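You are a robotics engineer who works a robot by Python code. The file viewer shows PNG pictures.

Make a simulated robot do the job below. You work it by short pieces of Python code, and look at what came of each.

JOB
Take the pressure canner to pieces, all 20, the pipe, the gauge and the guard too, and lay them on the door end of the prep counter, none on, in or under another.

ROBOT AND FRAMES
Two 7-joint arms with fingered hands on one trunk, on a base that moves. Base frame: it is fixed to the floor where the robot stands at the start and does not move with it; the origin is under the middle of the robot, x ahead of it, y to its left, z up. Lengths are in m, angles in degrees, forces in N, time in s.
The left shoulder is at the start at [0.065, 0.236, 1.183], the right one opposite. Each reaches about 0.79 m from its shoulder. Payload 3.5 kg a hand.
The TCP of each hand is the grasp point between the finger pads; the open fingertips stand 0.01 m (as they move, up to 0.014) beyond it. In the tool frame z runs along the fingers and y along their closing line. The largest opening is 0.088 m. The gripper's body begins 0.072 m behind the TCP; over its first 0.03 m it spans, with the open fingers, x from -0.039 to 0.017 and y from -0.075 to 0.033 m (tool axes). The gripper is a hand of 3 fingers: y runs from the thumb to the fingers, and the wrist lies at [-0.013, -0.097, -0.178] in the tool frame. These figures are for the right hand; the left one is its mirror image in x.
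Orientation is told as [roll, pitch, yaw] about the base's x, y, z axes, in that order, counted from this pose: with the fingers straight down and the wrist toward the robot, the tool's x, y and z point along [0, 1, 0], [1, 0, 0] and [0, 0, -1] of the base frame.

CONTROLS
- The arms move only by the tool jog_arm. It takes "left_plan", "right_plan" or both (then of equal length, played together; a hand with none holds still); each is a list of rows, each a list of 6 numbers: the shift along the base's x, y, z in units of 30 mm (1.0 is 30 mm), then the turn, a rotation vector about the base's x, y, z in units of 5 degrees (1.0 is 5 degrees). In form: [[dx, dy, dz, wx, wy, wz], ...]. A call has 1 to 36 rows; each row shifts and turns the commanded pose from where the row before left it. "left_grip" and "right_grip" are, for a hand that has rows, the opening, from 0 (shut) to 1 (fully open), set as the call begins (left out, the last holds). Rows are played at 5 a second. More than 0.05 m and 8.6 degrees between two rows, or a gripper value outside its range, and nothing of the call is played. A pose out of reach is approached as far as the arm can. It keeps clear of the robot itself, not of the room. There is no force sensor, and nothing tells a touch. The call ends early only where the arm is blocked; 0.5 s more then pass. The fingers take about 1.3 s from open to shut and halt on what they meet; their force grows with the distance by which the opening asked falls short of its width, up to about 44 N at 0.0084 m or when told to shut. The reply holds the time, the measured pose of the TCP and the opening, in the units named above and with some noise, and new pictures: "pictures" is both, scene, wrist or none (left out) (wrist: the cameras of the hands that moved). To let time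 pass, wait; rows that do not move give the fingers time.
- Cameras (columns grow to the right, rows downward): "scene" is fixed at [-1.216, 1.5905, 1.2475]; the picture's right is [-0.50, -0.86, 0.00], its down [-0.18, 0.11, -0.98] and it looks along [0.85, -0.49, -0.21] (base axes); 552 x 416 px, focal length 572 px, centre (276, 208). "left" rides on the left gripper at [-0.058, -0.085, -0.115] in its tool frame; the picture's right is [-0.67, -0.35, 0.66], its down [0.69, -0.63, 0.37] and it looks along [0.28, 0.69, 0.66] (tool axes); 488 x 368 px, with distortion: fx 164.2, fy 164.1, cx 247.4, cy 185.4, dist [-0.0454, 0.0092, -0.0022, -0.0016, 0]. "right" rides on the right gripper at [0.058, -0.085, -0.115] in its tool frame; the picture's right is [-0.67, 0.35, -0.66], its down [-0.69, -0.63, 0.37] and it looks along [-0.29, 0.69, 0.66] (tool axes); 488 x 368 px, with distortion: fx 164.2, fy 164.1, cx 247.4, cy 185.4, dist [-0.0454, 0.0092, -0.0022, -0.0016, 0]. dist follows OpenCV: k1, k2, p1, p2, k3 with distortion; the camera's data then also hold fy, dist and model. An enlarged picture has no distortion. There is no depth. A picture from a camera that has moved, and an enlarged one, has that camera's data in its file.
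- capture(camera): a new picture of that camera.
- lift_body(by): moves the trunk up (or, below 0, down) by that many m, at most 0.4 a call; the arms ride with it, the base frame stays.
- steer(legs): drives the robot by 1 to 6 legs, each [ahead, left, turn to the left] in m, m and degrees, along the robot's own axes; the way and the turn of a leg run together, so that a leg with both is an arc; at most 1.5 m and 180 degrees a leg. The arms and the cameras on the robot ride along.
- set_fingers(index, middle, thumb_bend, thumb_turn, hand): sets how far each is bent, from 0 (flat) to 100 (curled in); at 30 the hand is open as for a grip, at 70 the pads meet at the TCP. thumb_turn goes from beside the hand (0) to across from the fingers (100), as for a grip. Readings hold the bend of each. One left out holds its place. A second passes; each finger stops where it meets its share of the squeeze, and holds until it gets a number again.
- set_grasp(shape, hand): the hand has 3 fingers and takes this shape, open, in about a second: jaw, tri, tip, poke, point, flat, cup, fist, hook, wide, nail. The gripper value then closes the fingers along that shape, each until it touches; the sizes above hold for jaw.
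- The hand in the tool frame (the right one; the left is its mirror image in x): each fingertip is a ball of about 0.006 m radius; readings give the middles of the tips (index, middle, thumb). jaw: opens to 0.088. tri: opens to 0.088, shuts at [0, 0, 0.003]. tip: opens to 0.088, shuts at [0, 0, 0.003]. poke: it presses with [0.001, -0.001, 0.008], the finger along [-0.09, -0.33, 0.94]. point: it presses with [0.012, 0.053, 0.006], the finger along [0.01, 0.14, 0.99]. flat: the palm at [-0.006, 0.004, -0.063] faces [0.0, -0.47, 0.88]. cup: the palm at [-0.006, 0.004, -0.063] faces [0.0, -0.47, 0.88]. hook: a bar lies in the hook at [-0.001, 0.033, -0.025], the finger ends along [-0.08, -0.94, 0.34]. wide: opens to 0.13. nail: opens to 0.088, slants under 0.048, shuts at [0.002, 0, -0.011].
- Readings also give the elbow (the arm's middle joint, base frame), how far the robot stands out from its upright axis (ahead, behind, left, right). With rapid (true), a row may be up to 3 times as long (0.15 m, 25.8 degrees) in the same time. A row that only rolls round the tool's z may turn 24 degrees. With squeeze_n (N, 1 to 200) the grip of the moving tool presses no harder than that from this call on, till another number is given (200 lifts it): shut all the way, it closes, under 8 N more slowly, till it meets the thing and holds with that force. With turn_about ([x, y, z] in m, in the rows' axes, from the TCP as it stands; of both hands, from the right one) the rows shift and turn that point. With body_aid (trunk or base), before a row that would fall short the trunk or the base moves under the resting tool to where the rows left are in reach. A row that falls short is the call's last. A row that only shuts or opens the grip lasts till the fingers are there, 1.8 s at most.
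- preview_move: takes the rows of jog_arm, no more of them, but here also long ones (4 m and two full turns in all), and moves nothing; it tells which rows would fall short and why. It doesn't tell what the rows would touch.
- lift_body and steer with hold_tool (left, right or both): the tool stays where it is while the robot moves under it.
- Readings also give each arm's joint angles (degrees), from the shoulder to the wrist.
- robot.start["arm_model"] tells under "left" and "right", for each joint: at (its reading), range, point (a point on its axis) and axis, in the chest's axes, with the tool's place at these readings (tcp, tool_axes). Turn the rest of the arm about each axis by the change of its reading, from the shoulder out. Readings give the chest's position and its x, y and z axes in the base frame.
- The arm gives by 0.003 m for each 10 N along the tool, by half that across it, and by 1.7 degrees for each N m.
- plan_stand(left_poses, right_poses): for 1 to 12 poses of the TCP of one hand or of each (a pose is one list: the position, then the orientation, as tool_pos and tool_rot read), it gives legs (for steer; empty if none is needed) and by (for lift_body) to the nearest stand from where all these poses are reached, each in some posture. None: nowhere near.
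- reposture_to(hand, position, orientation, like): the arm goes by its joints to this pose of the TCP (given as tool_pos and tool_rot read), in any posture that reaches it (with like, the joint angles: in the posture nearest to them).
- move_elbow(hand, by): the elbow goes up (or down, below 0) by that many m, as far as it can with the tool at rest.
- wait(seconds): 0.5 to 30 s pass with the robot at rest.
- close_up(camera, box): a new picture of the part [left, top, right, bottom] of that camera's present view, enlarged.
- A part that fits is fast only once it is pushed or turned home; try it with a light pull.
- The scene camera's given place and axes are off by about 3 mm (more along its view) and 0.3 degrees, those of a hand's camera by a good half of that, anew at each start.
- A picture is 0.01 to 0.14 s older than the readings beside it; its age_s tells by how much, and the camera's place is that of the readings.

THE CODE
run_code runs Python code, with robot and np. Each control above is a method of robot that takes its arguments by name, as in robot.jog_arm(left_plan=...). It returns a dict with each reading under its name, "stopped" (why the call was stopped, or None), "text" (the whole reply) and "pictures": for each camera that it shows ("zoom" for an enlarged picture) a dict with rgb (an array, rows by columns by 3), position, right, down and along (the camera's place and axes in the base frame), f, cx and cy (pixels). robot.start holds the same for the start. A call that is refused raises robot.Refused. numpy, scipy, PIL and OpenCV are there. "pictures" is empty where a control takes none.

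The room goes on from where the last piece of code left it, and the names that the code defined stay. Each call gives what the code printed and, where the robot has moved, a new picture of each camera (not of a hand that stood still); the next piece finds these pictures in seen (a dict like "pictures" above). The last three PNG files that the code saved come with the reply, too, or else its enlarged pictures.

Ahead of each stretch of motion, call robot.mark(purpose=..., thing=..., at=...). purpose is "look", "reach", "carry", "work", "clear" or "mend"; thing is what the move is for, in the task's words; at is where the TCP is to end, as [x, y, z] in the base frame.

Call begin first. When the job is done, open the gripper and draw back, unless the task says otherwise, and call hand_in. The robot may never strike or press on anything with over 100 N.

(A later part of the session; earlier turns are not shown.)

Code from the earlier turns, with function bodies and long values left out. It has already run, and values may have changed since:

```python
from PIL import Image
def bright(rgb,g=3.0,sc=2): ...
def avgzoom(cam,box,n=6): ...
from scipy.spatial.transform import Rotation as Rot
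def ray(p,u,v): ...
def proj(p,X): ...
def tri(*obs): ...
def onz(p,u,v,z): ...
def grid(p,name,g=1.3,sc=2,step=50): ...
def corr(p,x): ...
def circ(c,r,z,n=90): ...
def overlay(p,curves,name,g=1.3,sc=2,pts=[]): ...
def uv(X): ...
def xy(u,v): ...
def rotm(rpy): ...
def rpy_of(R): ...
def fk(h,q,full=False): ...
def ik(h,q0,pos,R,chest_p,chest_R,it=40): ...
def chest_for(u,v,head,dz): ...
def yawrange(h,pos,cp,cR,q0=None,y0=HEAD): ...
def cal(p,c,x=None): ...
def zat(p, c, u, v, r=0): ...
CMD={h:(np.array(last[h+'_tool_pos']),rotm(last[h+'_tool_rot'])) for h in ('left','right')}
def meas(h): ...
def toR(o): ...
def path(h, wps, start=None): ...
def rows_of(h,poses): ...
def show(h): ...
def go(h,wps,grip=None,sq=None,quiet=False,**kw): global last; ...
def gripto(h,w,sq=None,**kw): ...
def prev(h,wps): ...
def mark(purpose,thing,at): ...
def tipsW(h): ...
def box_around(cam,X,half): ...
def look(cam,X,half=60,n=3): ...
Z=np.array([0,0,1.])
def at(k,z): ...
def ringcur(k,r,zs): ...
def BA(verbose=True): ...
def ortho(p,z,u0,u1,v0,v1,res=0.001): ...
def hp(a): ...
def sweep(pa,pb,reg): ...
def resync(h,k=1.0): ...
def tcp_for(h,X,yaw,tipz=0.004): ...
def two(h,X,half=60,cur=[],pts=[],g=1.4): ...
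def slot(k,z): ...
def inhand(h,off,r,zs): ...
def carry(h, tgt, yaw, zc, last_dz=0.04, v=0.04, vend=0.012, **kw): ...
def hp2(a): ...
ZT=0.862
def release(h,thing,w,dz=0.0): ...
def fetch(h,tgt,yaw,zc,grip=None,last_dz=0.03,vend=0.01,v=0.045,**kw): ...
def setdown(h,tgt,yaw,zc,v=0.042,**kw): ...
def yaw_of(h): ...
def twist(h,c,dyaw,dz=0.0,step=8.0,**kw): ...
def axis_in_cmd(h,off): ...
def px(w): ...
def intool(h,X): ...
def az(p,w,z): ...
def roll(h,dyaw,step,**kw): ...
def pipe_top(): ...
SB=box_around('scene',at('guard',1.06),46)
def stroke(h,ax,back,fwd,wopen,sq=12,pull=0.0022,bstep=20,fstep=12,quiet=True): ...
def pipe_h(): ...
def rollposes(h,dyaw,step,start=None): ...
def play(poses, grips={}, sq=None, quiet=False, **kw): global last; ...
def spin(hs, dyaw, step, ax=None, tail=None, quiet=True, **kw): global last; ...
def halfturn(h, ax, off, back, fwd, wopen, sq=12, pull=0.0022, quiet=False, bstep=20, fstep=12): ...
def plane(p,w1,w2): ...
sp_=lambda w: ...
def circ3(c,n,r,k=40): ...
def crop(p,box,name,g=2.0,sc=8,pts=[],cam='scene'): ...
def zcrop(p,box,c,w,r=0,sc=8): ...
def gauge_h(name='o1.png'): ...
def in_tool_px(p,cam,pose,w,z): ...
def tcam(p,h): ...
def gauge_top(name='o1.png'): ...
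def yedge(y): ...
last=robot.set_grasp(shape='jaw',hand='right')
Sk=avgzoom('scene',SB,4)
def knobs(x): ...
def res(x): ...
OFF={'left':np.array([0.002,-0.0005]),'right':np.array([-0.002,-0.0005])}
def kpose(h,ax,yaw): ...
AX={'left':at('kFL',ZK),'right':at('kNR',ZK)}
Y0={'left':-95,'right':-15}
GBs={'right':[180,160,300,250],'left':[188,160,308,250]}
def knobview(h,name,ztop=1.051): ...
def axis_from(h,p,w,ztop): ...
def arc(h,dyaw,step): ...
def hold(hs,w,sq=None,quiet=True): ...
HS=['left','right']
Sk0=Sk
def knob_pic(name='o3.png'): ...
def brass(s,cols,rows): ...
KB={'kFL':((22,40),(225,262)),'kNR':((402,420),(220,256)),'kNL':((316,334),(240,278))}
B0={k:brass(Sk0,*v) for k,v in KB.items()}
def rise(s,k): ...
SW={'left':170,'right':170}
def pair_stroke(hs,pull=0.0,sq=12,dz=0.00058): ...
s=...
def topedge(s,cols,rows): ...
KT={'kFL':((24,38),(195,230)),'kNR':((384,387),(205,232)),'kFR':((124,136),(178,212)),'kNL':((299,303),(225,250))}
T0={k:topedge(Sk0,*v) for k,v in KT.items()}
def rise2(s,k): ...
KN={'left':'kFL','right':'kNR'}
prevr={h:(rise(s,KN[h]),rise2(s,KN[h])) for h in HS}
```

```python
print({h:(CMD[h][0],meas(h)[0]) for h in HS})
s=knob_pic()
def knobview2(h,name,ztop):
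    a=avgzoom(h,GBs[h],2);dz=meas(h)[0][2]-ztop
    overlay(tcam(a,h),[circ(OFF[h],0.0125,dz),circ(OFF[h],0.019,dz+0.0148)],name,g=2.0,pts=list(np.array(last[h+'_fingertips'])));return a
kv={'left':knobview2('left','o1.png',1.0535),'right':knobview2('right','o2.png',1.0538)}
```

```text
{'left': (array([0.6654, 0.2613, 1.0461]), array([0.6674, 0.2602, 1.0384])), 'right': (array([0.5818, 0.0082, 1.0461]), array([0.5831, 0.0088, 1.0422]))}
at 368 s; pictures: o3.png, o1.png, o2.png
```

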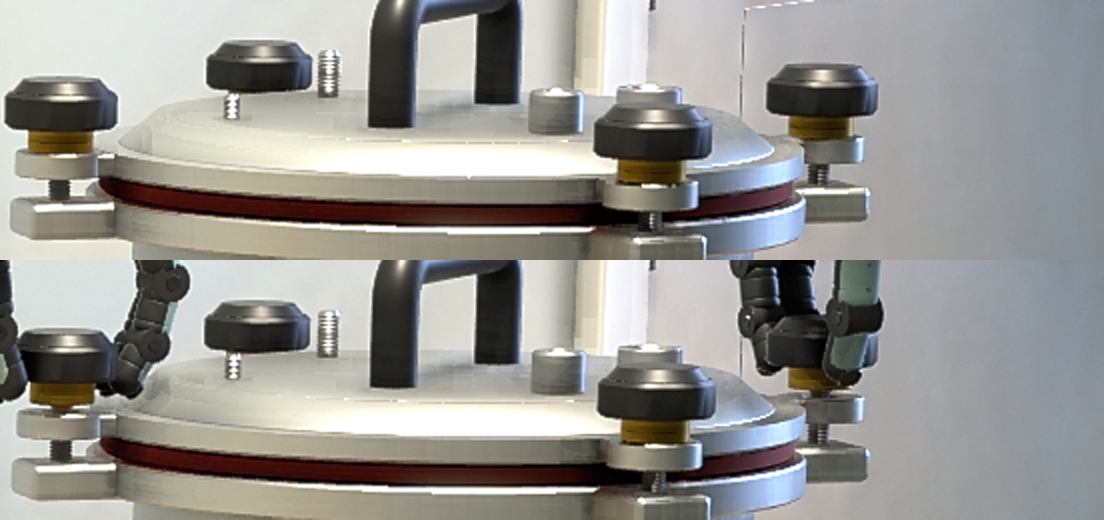

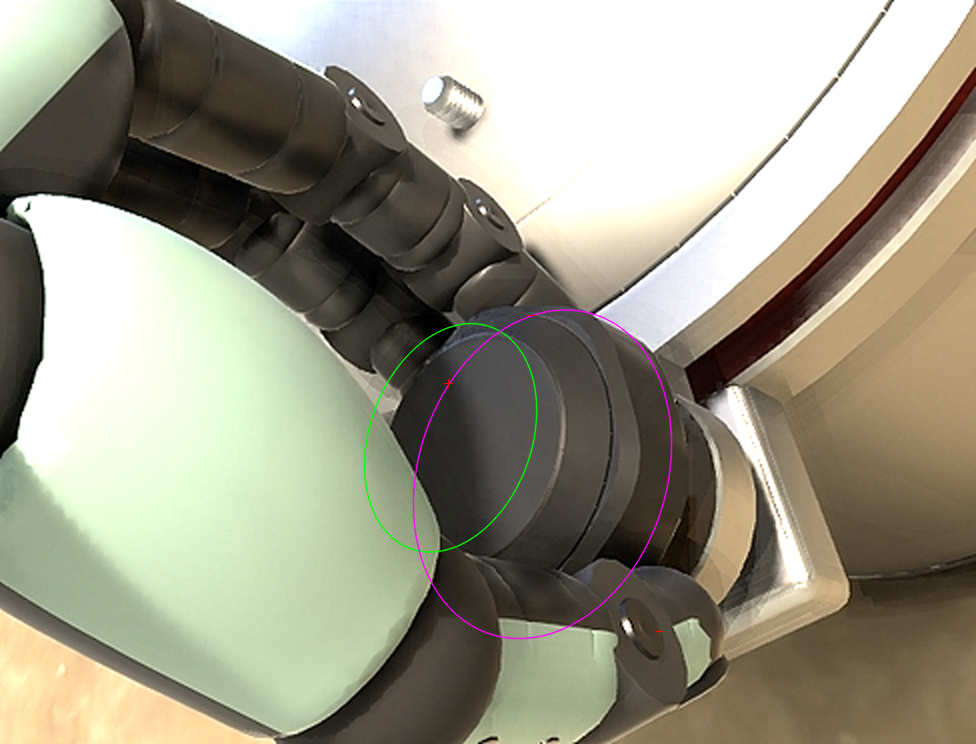

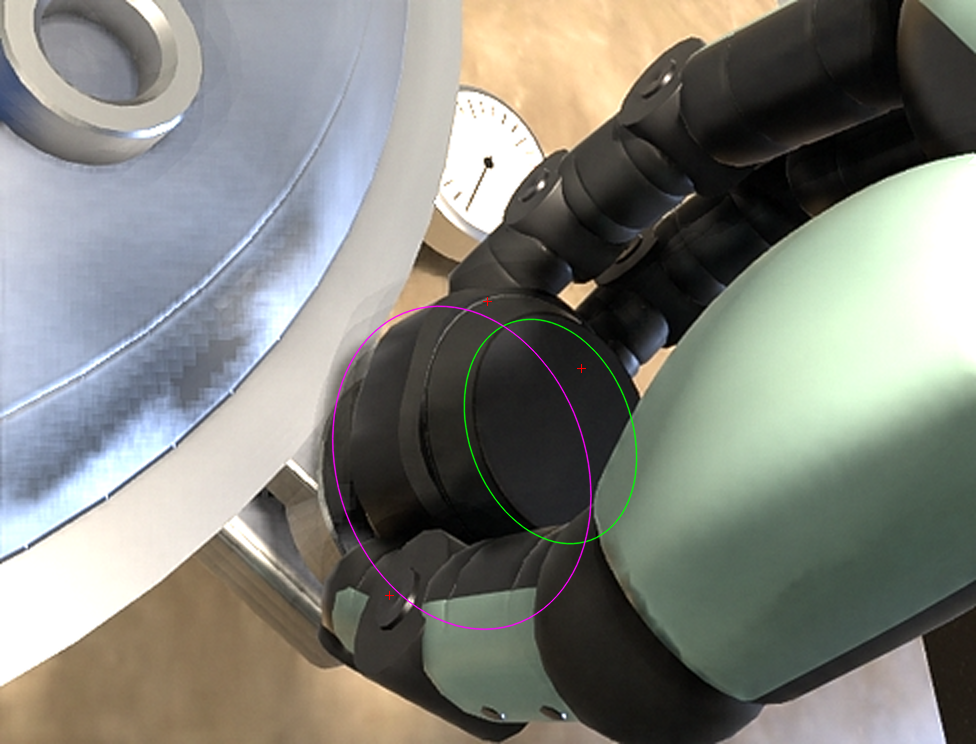

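```python
for h in HS: CMD[h]=(CMD[h][0]-Z*0.0045,CMD[h][1])
for h in HS: AX[h][2]=1.0459
hold(HS,0.046)
play({h:[(kpose(h,AX[h],Y0[h]),toR(Y0[h]))] for h in HS})
kv={'left':knobview('left','o1.png',1.0535),'right':knobview('right','o2.png',1.0538)}
s=knob_pic();print(last['chest position'],last['trunk travel left (down, up)'])
```

```text
t=370.4 left pos [0.6648 0.2598 1.0475] rot [0.0, -0.3, -95.2] err mm [-0.6 -1.5  1.6] deg [-0.3  0.  -0.2] open 0.0457 tips [[-0.0052, 0.0295, 0.0028], [0.0093, 0.0291, 0.0033], [-0.0002, -0.0302, 0.0031]] q [87.0, 35.3, -49.8, 50.8, 152.9, -121.8, -37.3] stop None
t=370.4 right pos [0.5821 0.0067 1.0454] rot [0.0, 0.1, -15.3] err mm [ 0.3 -1.5 -0.5] deg [ 0.   0.1 -0.3] open 0.046 tips [[0.005, 0.0292, 0.0041], [-0.009, 0.0295, 0.0028], [-0.0004, -0.0298, 0.0025]] q [131.4, 47.1, -106.4, 129.0, 117.3, -100.2, 170.9] stop None
[0.1828, -0.0398, 1.1678] [-0.245, 0.21]
at 370 s; pictures: scene, right, left, o1.png, o2.png, o3.png
```

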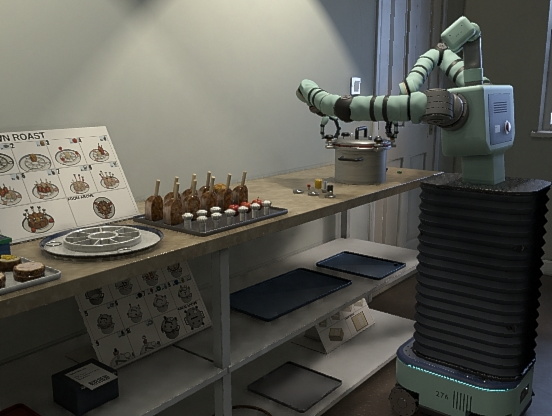

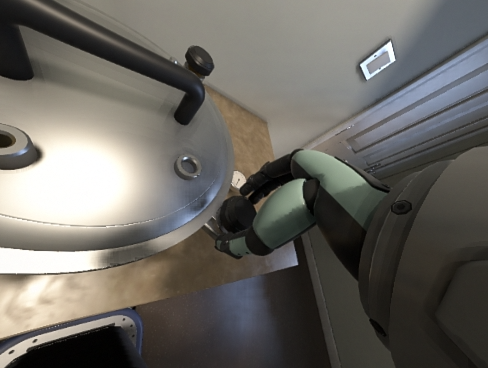

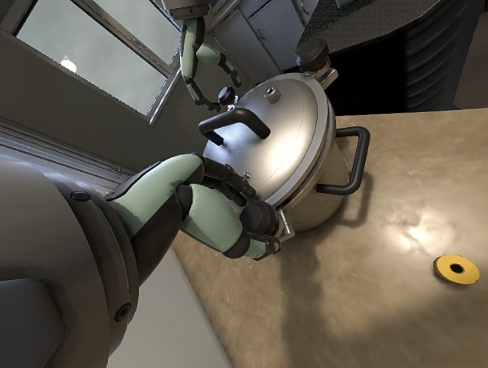

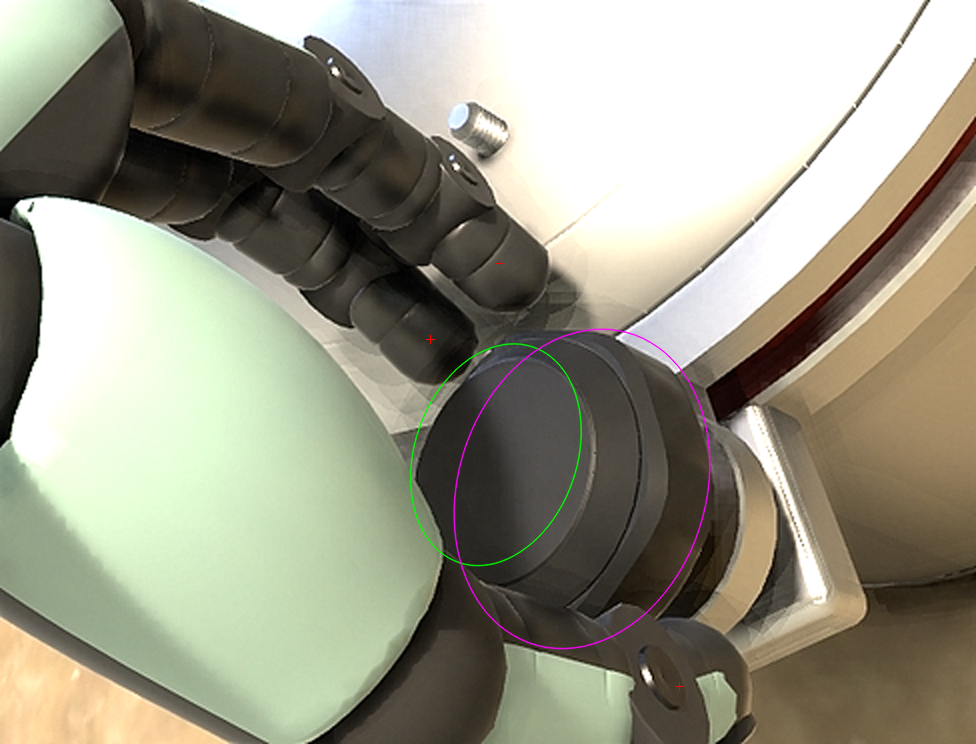

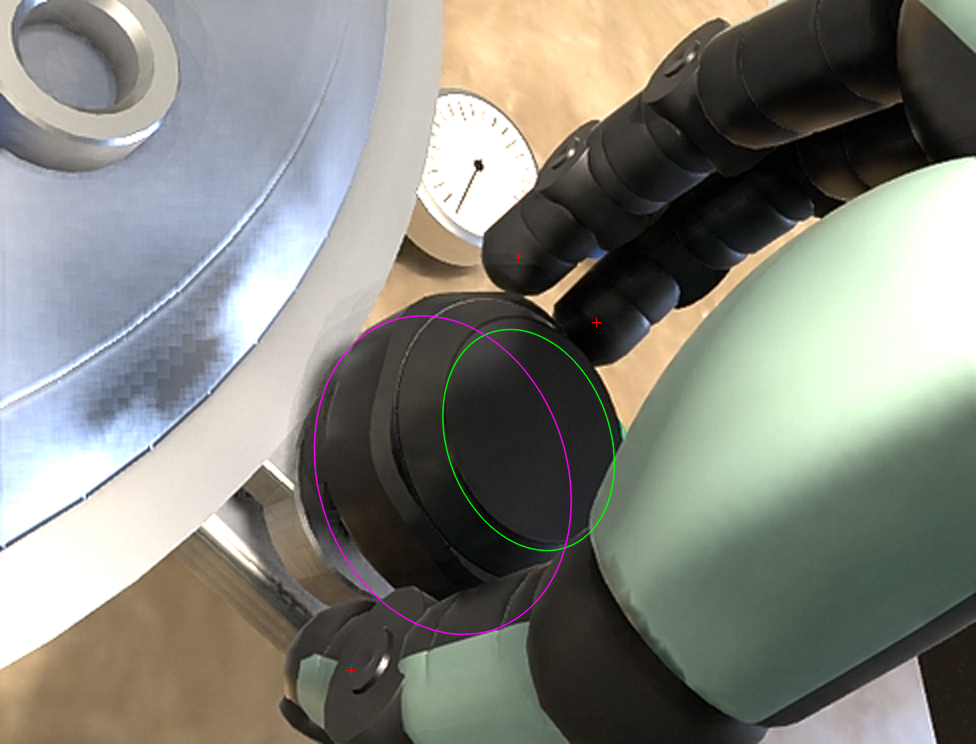

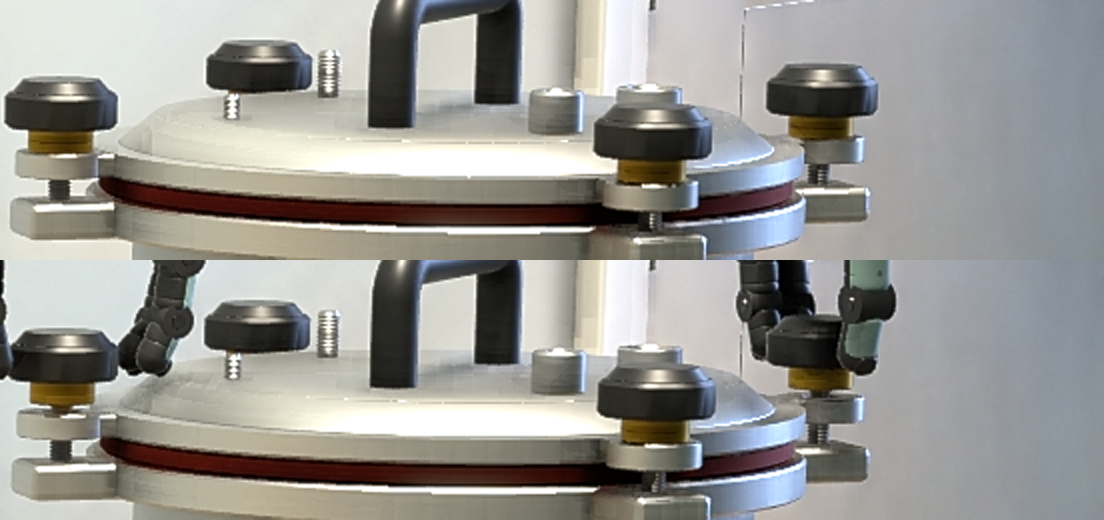

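```python
CMD['left']=(CMD['left'][0]+Z*0.001,CMD['left'][1])
AX['right'][:2]+=toR(-15)[:2,:2]@np.array([0.0003,0.001])
def pair_back(hs):
    hold(hs,0.048)
    play({h:arc(h,-SW[h],20) for h in hs},quiet=True)
    e={h:meas(h)[0][2]-CMD[h][0][2] for h in hs};m=np.mean(list(e.values()))
    print('sag',{h:round(v*1000,1) for h,v in e.items()},last['chest position'][2])
    if abs(m)>0.0015:
        for h in hs: CMD[h]=(CMD[h][0]+Z*(0.55*m+0.3*e[h]),CMD[h][1])
        play({h:[(kpose(h,AX[h],yaw_of(h)),CMD[h][1])] for h in hs},quiet=True)
def pair_fwd(hs,pull=0.0,sq=12,dz=0.00055):
    play({h:[(kpose(h,AX[h],yaw_of(h)),CMD[h][1])] for h in hs},quiet=True) if any(np.linalg.norm(kpose(h,AX[h],yaw_of(h))-CMD[h][0])>0.0004 for h in hs) else None
    hold(hs,0.0,sq=sq)
    for h in hs: AX[h][2]+=dz
    ps={h:arc(h,SW[h],12) for h in hs}
    if pull:
        for h in hs: ps[h].append((ps[h][-1][0]+Z*pull,ps[h][-1][1]))
    play(ps,quiet=True)
    print('t',last['time_s'],{h:(last[h+'_opening'],np.round((meas(h)[0]-CMD[h][0])*1000,1).tolist(),last[h+'_joint angles'][4]) for h in hs})
def check(hs):
    global prevr,s
    s=knob_pic();now={h:(float(rise(s,KN[h])),float(rise2(s,KN[h]))) for h in hs};print(now)
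    free=[h for h in hs if now[h][0]-prevr[h][0]>1.15 or last[h+'_opening']<0.026];prevr=now;return free
for i in range(3):
    if i: pair_back(HS)
    pair_fwd(HS,pull=0.0022)
    if check(HS): break
```

```text
t 375.9 {'left': (0.0295, [1.3, -1.4, -1.8], 117.7), 'right': (0.0314, [0.0, -2.3, -1.0], 161.4)}
{'left': (3.97, 2.9), 'right': (3.98, 3.76)}
sag {'left': np.float64(-0.2), 'right': np.float64(1.1)} 1.1662
t 385.2 {'left': (0.0295, [3.5, -0.2, -2.3], 117.0), 'right': (0.0276, [0.7, 0.5, 0.2], 161.0)}
{'left': (4.46, 3.66), 'right': (4.56, 4.47)}
sag {'left': np.float64(-0.5), 'right': np.float64(0.1)} 1.1698
t 395.3 {'left': (0.0294, [3.1, -1.7, -1.5], 117.4), 'right': (0.029, [-0.2, -1.8, -0.9], 161.5)}
{'left': (5.0, 4.11), 'right': (5.08, 4.43)}
at 395 s; pictures: scene, right, left, o3.png
```

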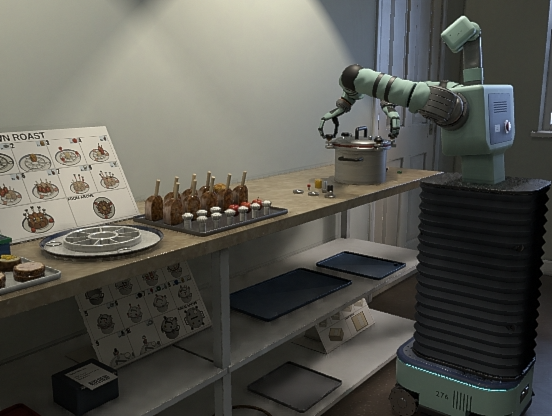

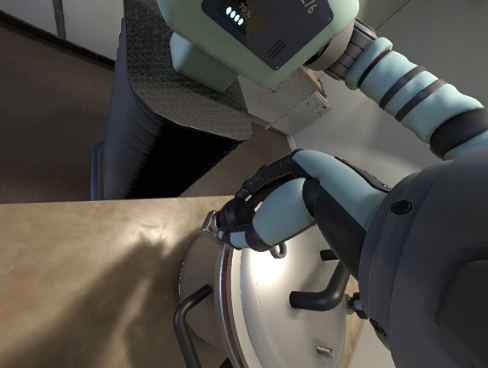

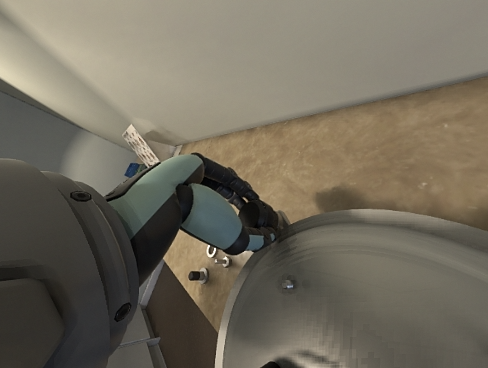

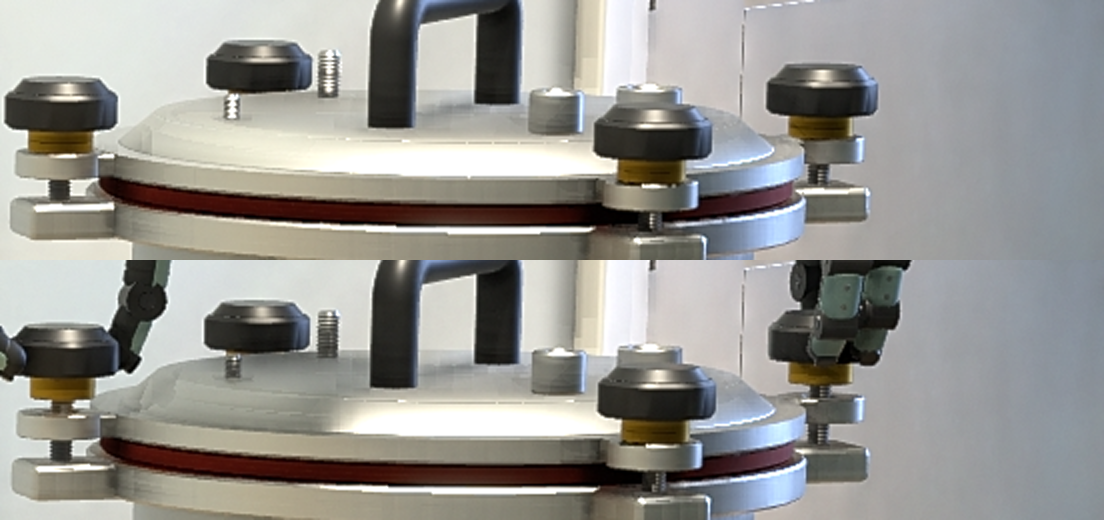

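```python
for i in range(3):
    pair_back(HS)
    pair_fwd(HS,pull=0.0022)
    fr_=check(HS)
    if fr_: print('free',fr_);break
kv={'left':knobview('left','o1.png',1.0585),'right':knobview('right','o2.png',1.0585)}
```

```text
sag {'left': np.float64(1.2), 'right': np.float64(0.8)} 1.1662
t 406.3 {'left': (0.0296, [0.5, 0.4, -0.6], 118.3), 'right': (0.0289, [0.9, -1.8, 0.2], 162.3)}
{'left': (5.68, 5.98), 'right': (5.95, 5.17)}
sag {'left': np.float64(-1.3), 'right': np.float64(-0.4)} 1.168
t 415.6 {'left': (0.0296, [2.3, -0.5, -1.3], 117.9), 'right': (0.0289, [1.5, -0.9, -1.1], 162.1)}
{'left': (7.09, 6.29), 'right': (6.07, 5.5)}
free ['left']
at 416 s; pictures: scene, o3.png, o1.png, o2.png
```

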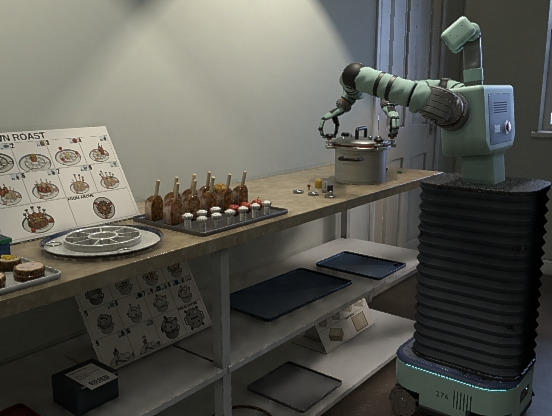

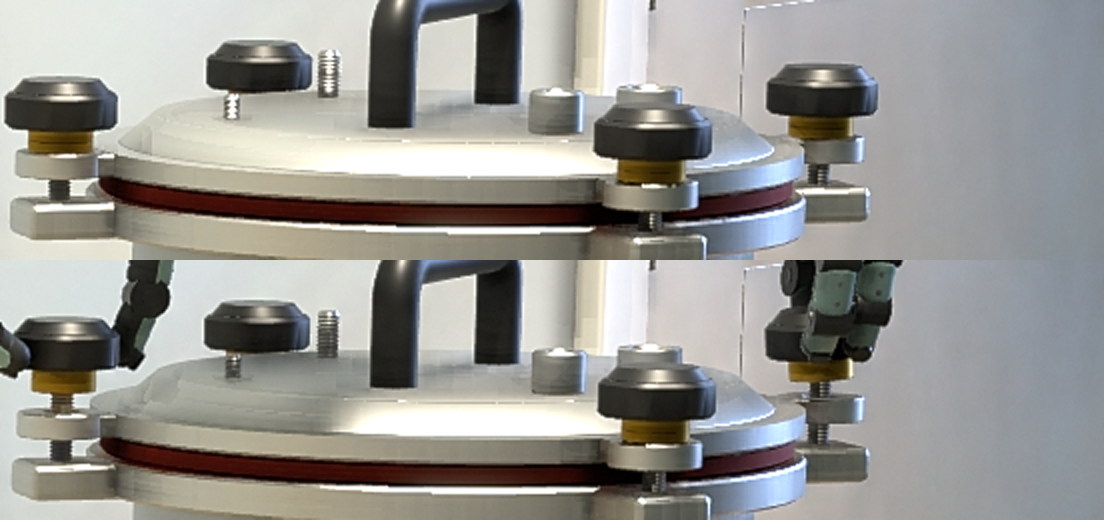

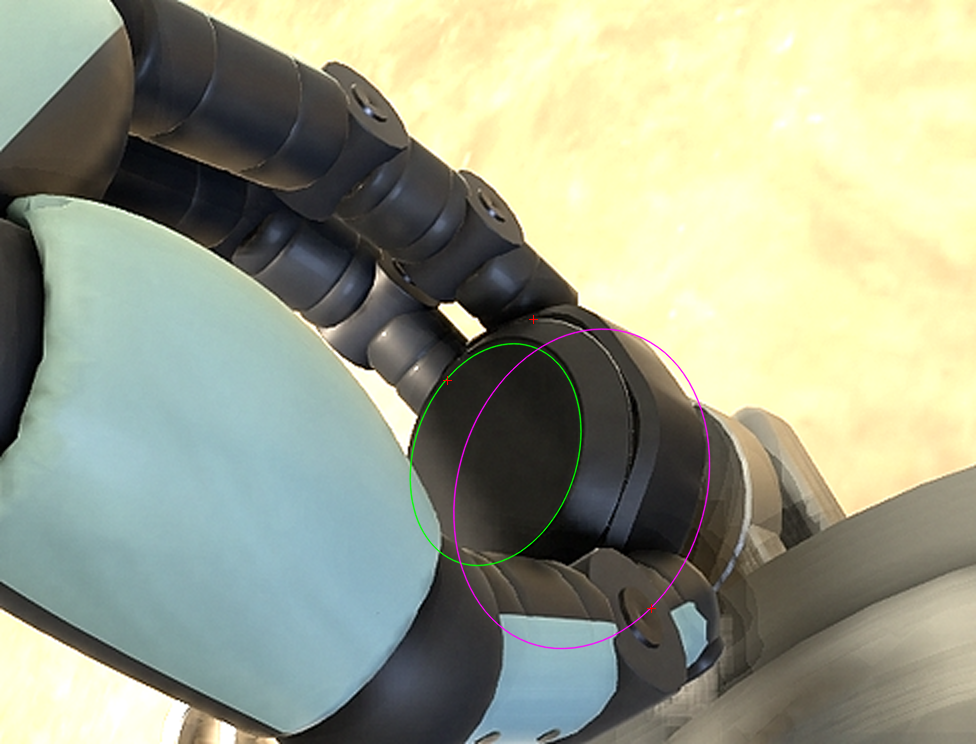

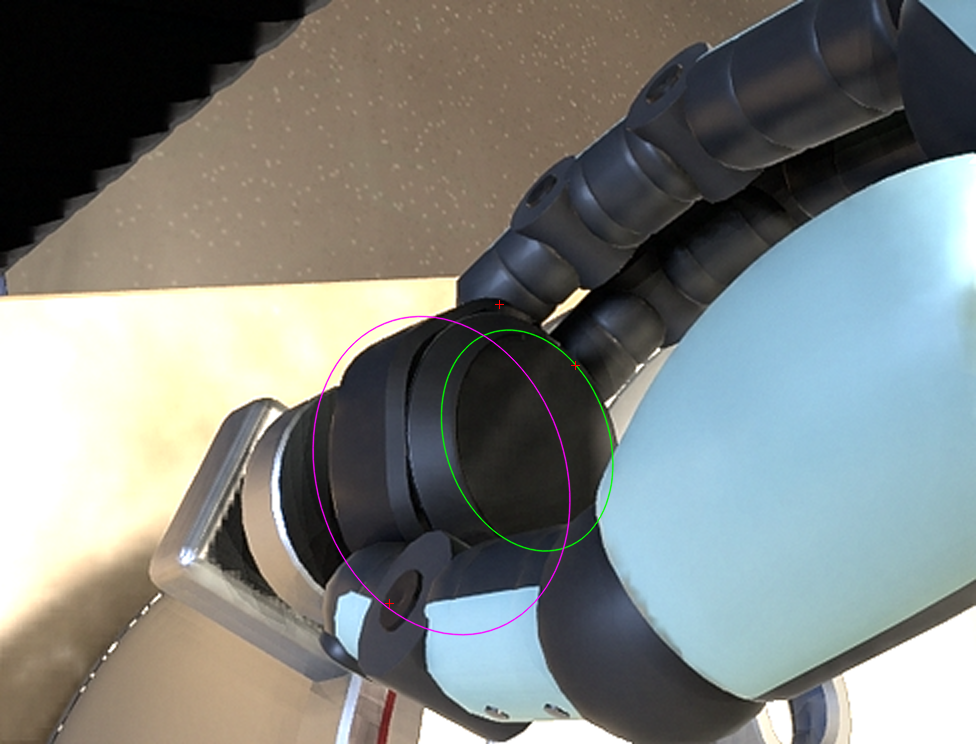

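```python
play({h:path(h,[(CMD[h][0]+Z*0.003,None,0.0015)]) for h in HS})
s=knob_pic();print({h:(float(rise(s,KN[h])),float(rise2(s,KN[h]))) for h in HS})
```

```text
t=416.3 left pos [0.672  0.2605 1.0511] rot [-0.2, -0.1, 74.4] err mm [ 2.5 -1.1 -2.8] deg [ 0.  -0.2 -0.6] open 0.0295 tips [[-0.0051, 0.0193, 0.004], [0.0094, 0.0214, 0.0031], [-0.0001, -0.0231, 0.0025]] q [111.8, 37.8, -93.7, 83.1, 118.2, -117.9, 158.8] stop None
t=416.3 right pos [0.5821 0.004  1.0531] rot [-0.3, 0.2, 154.2] err mm [ 1.5 -0.8 -0.8] deg [ 0.2 -0.3 -0.8] open 0.0289 tips [[0.0047, 0.0197, 0.0027], [-0.0097, 0.0224, 0.0032], [-0.0009, -0.0213, 0.0029]] q [94.6, 60.9, -74.8, 103.5, 162.5, -92.1, -47.5] stop None
{'left': (9.43, 8.55), 'right': (9.11, 7.52)}
at 416 s; pictures: scene, right, o3.png
```

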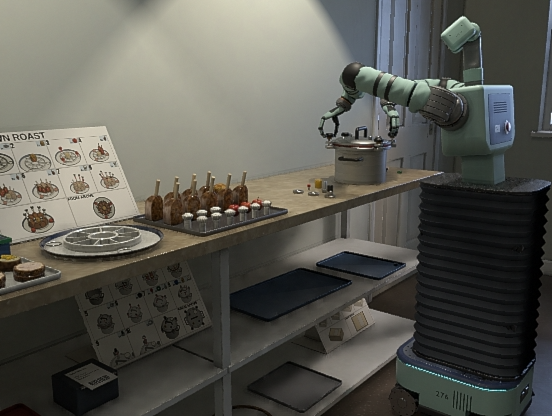

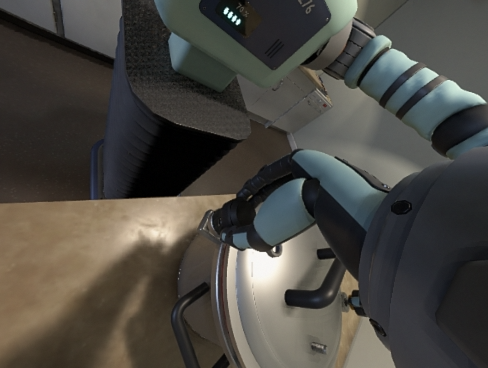

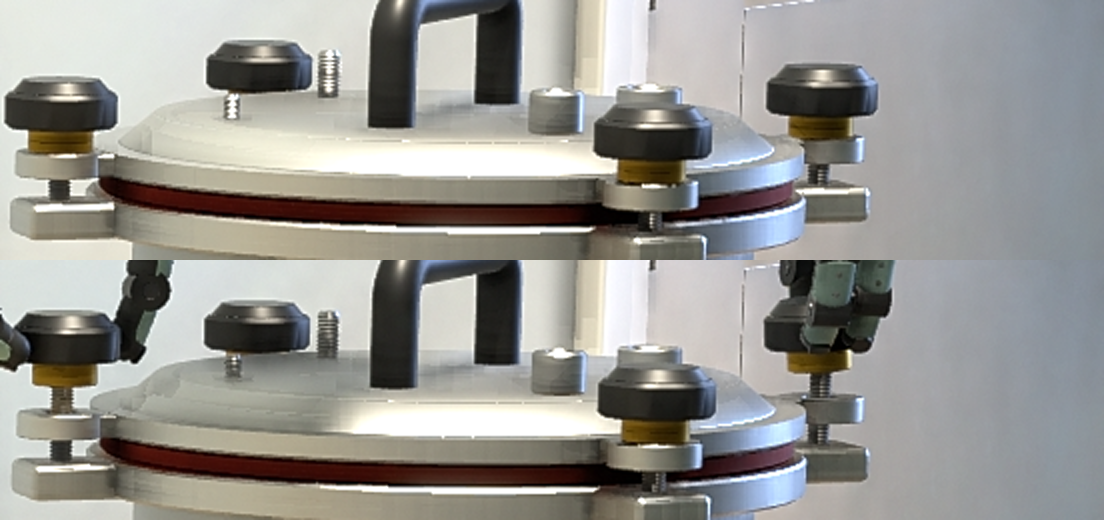

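```python
def knob_carry(hs,keys,hb,yaws={'left':-5,'right':55}):
    ps={}
    for h,k in zip(hs,keys):
        p=CMD[h][0].copy();tg=slot(k,ZT+hb[h]);y0=yaw_of(h);y1=yaws[h]
        ps[h]=path(h,[(p+Z*0.012,None,0.005,0.003),(np.r_[p[:2],1.095],y0+(y1-y0)*0.12,0.014,0.015),(np.r_[tg[:2],1.095],y0+(y1-y0)*0.75,0.035,0.07),(tg+Z*0.04,y1,0.036,0.015),(tg+Z*0.008,y1,0.016,0.002),(tg,y1,0.004)])
    return ps
ps=knob_carry(HS,['kFL','kNR'],{'left':0.0171,'right':0.0171});print({h:len(v) for h,v in ps.items()})
mark('carry','knobs',ps['left'][-1][0])
play(ps,sq=10)
s=look('scene',slot('kFL',ZT+0.02),46);overlay(cal(s,'scene'),[circ(slot('kFL',ZT),0.0115,ZT)],'o1.png',g=1.5)
s=look('scene',slot('kNR',ZT+0.02),46);overlay(cal(s,'scene'),[circ(slot('kNR',ZT),0.0115,ZT)],'o2.png',g=1.5)
```

```text
{'left': 20, 'right': 22}
t=421.0 left pos [0.5119 0.3411 0.8775] rot [-0.3, 0.1, -5.8] err mm [-1.2 -2.8 -1.6] deg [-0.3  0.1 -0.8] open 0.0289 tips [[-0.0051, 0.0193, 0.004], [0.0101, 0.0191, 0.0041], [0.0002, -0.0235, 0.0022]] q [58.6, 80.0, -71.7, 122.4, 61.3, -48.2, 59.8] stop None
t=421.0 right pos [ 0.6359 -0.1513  0.8794] rot [-0.2, 0.2, 54.4] err mm [1.8 0.1 0.3] deg [-0.3 -0.  -0.6] open 0.031 tips [[0.0047, 0.0197, 0.0027], [-0.0086, 0.0204, 0.0034], [0.0, -0.0219, 0.0014]] q [62.9, 93.0, -84.9, 132.2, 53.0, -34.8, 55.5] stop None
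at 421 s; pictures: scene, right, left, o1.png, o2.png
```

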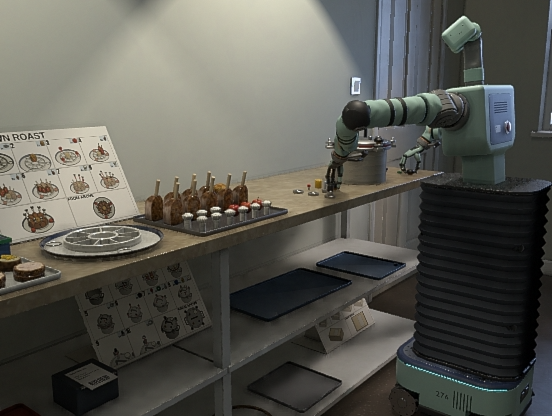

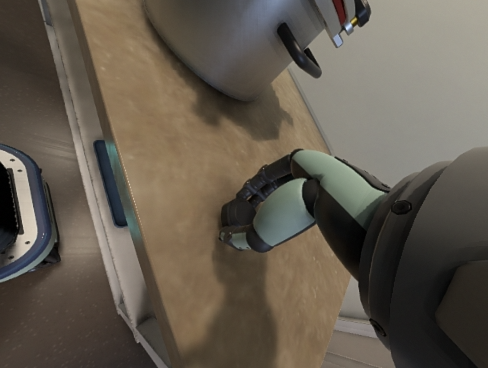

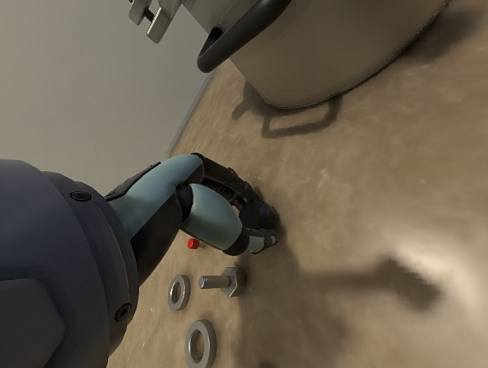

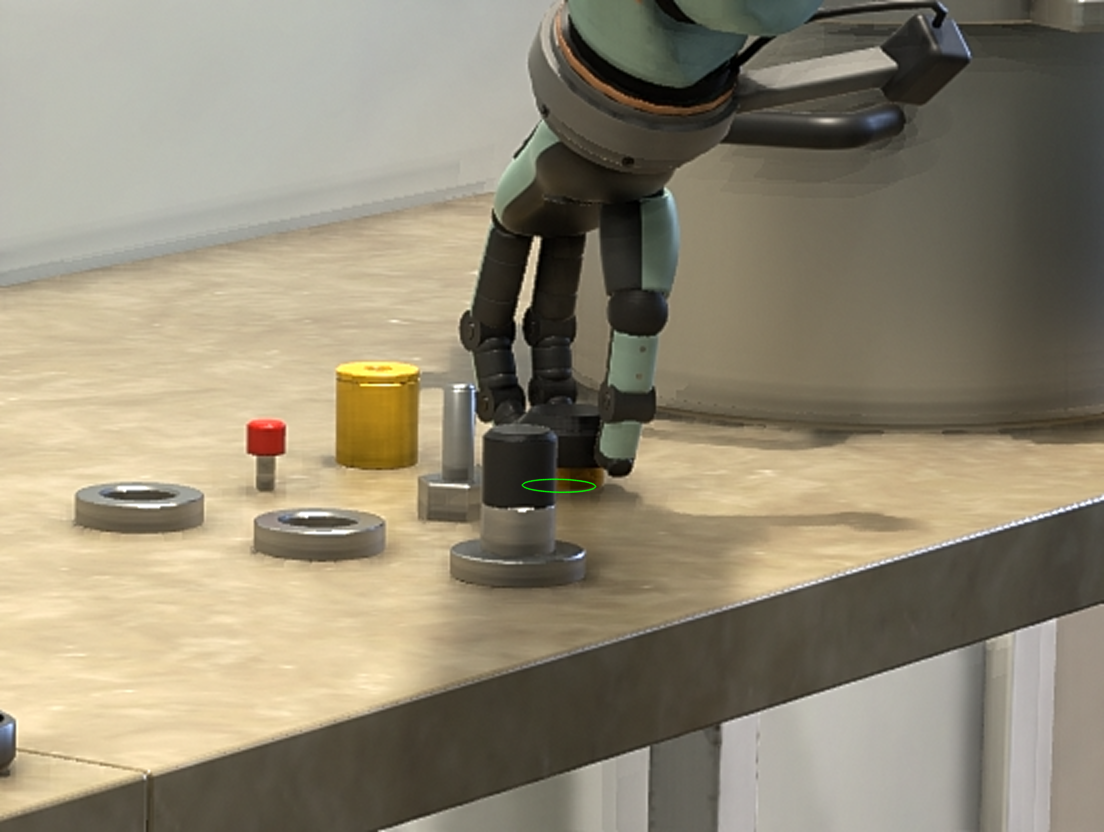

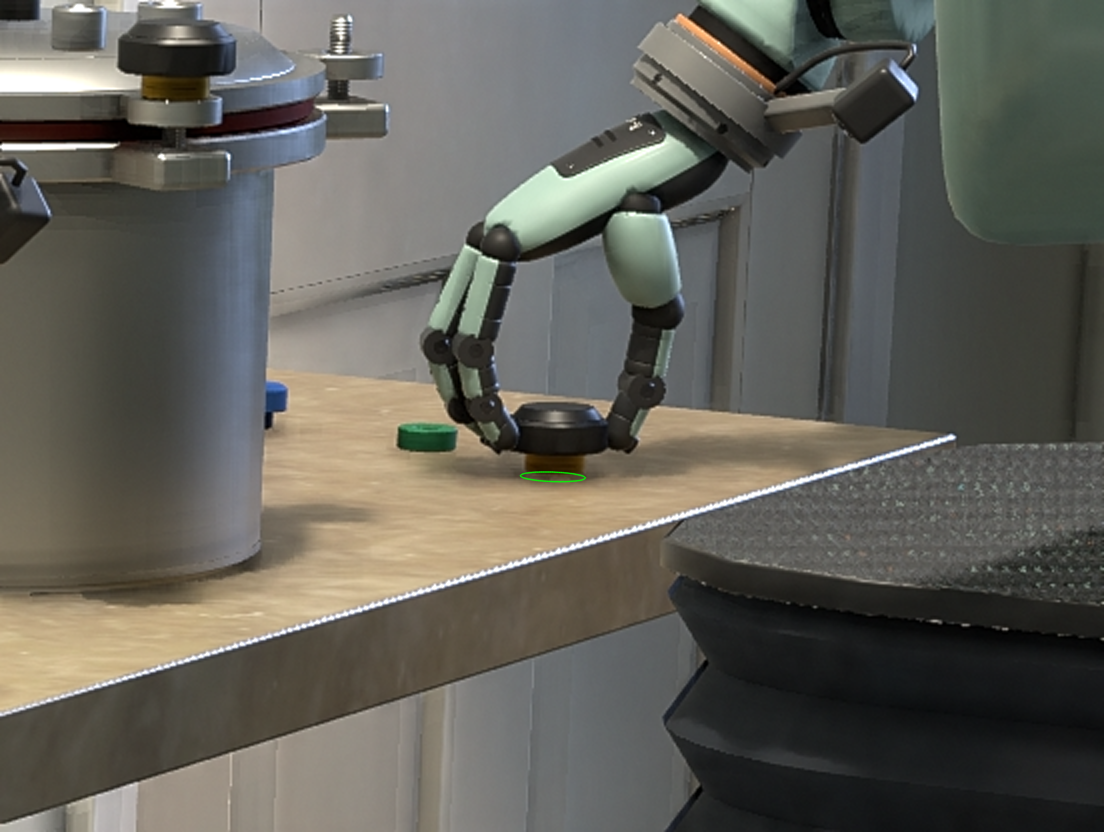

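```python
Sr=cal(s,'scene')
FRp=robot.capture(camera='right')['pictures']['right']
print('seal base',zat(Sr,slot('seal',0)+[0.0005,0.001,0],427,452,0.011),'knob foot',zat(Sr,meas('right')[0]+meas('right')[1]@np.r_[OFF['right'],0],554,475,0.0115))
crop(s,np.array([190,185,330,255]),'o1.png',sc=7,g=1.7)
```

```text
seal base 0.8619 knob foot 0.8638
at 421 s; pictures: o1.png
```

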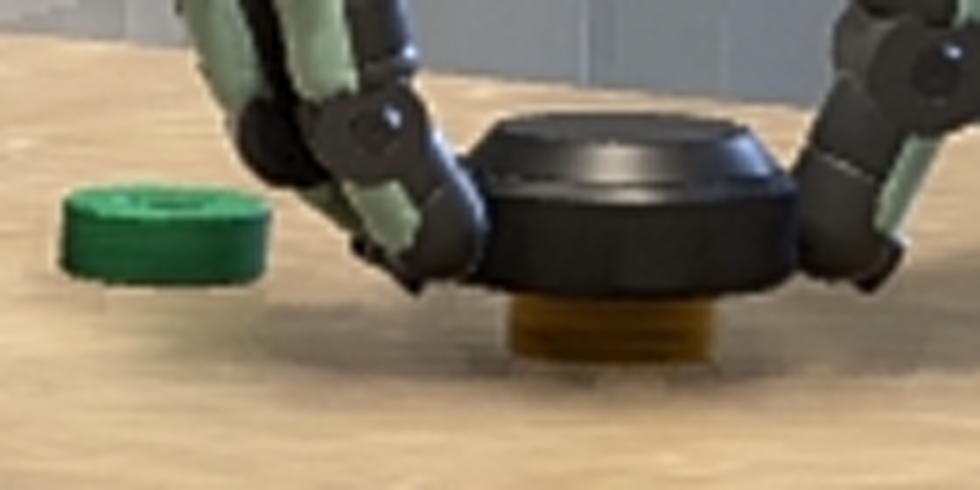

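```python
play({'left':[(CMD['left'][0]-Z*0.0005,CMD['left'][1])],'right':path('right',[(CMD['right'][0]-Z*0.002,None,0.002)])},quiet=True)
mark('clear','knobs',CMD['left'][0]+Z*0.04)
hold(HS,0.050,quiet=False)
for h in HS: CMD[h]=(CMD[h][0],Rot.from_euler('z',-0.6,degrees=True).as_matrix()@CMD[h][1])
CMD['left']=(CMD['left'][0]+[0.001,-0.0012,-0.0008],CMD['left'][1]);CMD['right']=(CMD['right'][0]+[0.0008,-0.0005,0.0],CMD['right'][1])
KN={'left':'kNL','right':'kFR'};ZK=1.0432
AX={h:at(KN[h],ZK) for h in HS};Y0={'left':-110,'right':-35};SW={'left':160,'right':155}
ps={}
for h in HS:
    p=CMD[h][0];g=kpose(h,AX[h],Y0[h]);y0=yaw_of(h);dy=Y0[h]-y0
    ps[h]=path(h,[(p+Z*0.03,None,0.016,0.01),(np.r_[p[:2],1.105],y0+0.25*dy,0.042,0.07),(np.r_[g[:2],1.105],Y0[h]-0.08*dy,0.035,0.025),(g+Z*0.024,Y0[h],0.014)])
n=max(len(v) for v in ps.values());print({h:len(v) for h,v in ps.items()})
pv={h+'_plan':rows_of(h,v+[v[-1]]*(n-len(v)))+[[0,0,-0.8,0,0,0]]+[[0,0,0,0,0,SW[h]/50]]*10 for h,v in ps.items()}
print(robot.preview_move(**pv)['text'])
```

```text
t=422.7 left pos [0.512  0.3411 0.8776] rot [-0.3, 0.1, -5.8] err mm [-1.1 -2.8 -1. ] deg [-0.3  0.1 -0.8] open 0.0507 tips [[-0.0052, 0.0317, 0.0036], [0.009, 0.0313, 0.0043], [-0.0008, -0.032, 0.003]] q [58.6, 80.0, -71.7, 122.4, 61.3, -48.2, 59.8] stop None
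t=422.7 right pos [ 0.6354 -0.1527  0.876 ] rot [-0.2, 0.2, 54.4] err mm [ 1.3 -1.3 -1.1] deg [-0.3 -0.  -0.6] open 0.0488 tips [[0.0054, 0.0315, 0.0029], [-0.0093, 0.0299, 0.0024], [0.0005, -0.0315, 0.0026]] q [62.5, 92.8, -84.9, 131.9, 52.4, -34.6, 55.7] stop None
{'left': 19, 'right': 18}
every row is in reach
left fingertips at the last pose, as now bent (base frame): [[0.515, 0.174, 1.039], [0.504, 0.183, 1.039], [0.471, 0.129, 1.04]]
right fingertips at the last pose, as now bent (base frame): [[0.739, 0.137, 1.04], [0.752, 0.143, 1.04], [0.775, 0.086, 1.04]]
at 423 s; pictures: scene, right, left
```

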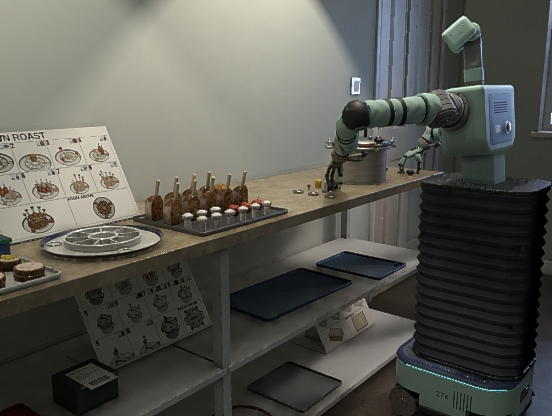

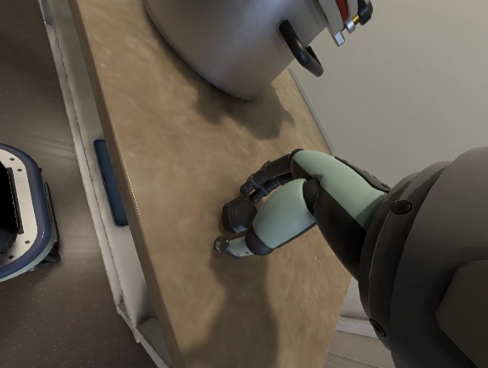

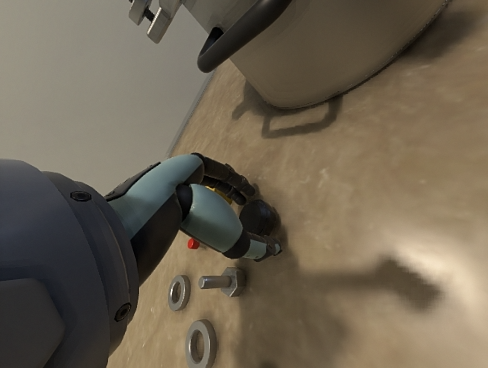

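```python
mark('reach','knobs',AX['left'])
play(ps)
kv={'left':knobview('left','o1.png'),'right':knobview('right','o2.png')}
print(last['chest position'],last['trunk travel left (down, up)'])
```

```text
t=427.7 left pos [0.4908 0.1538 1.0661] rot [-0.2, 0.0, -109.9] err mm [-0.6 -0.2 -1.1] deg [0.1 0.2 0.1] open 0.0506 tips [[-0.0052, 0.0317, 0.0036], [0.009, 0.0313, 0.0043], [-0.0008, -0.032, 0.003]] q [84.4, 54.2, -59.0, 108.6, 154.4, -95.6, -30.2] stop None
t=427.7 right pos [0.7593 0.1148 1.0677] rot [-0.1, -0.2, -34.9] err mm [-0.2  2.8  0.5] deg [-0.2 -0.1  0.1] open 0.049 tips [[0.0054, 0.0315, 0.0029], [-0.009, 0.0308, 0.0029], [0.0005, -0.0315, 0.0026]] q [113.5, 25.3, -96.3, 62.6, 121.3, -116.9, 152.3] stop None
[0.1796, -0.0399, 1.1768] [-0.245, 0.21]
at 428 s; pictures: scene, right, left, o1.png, o2.png
```

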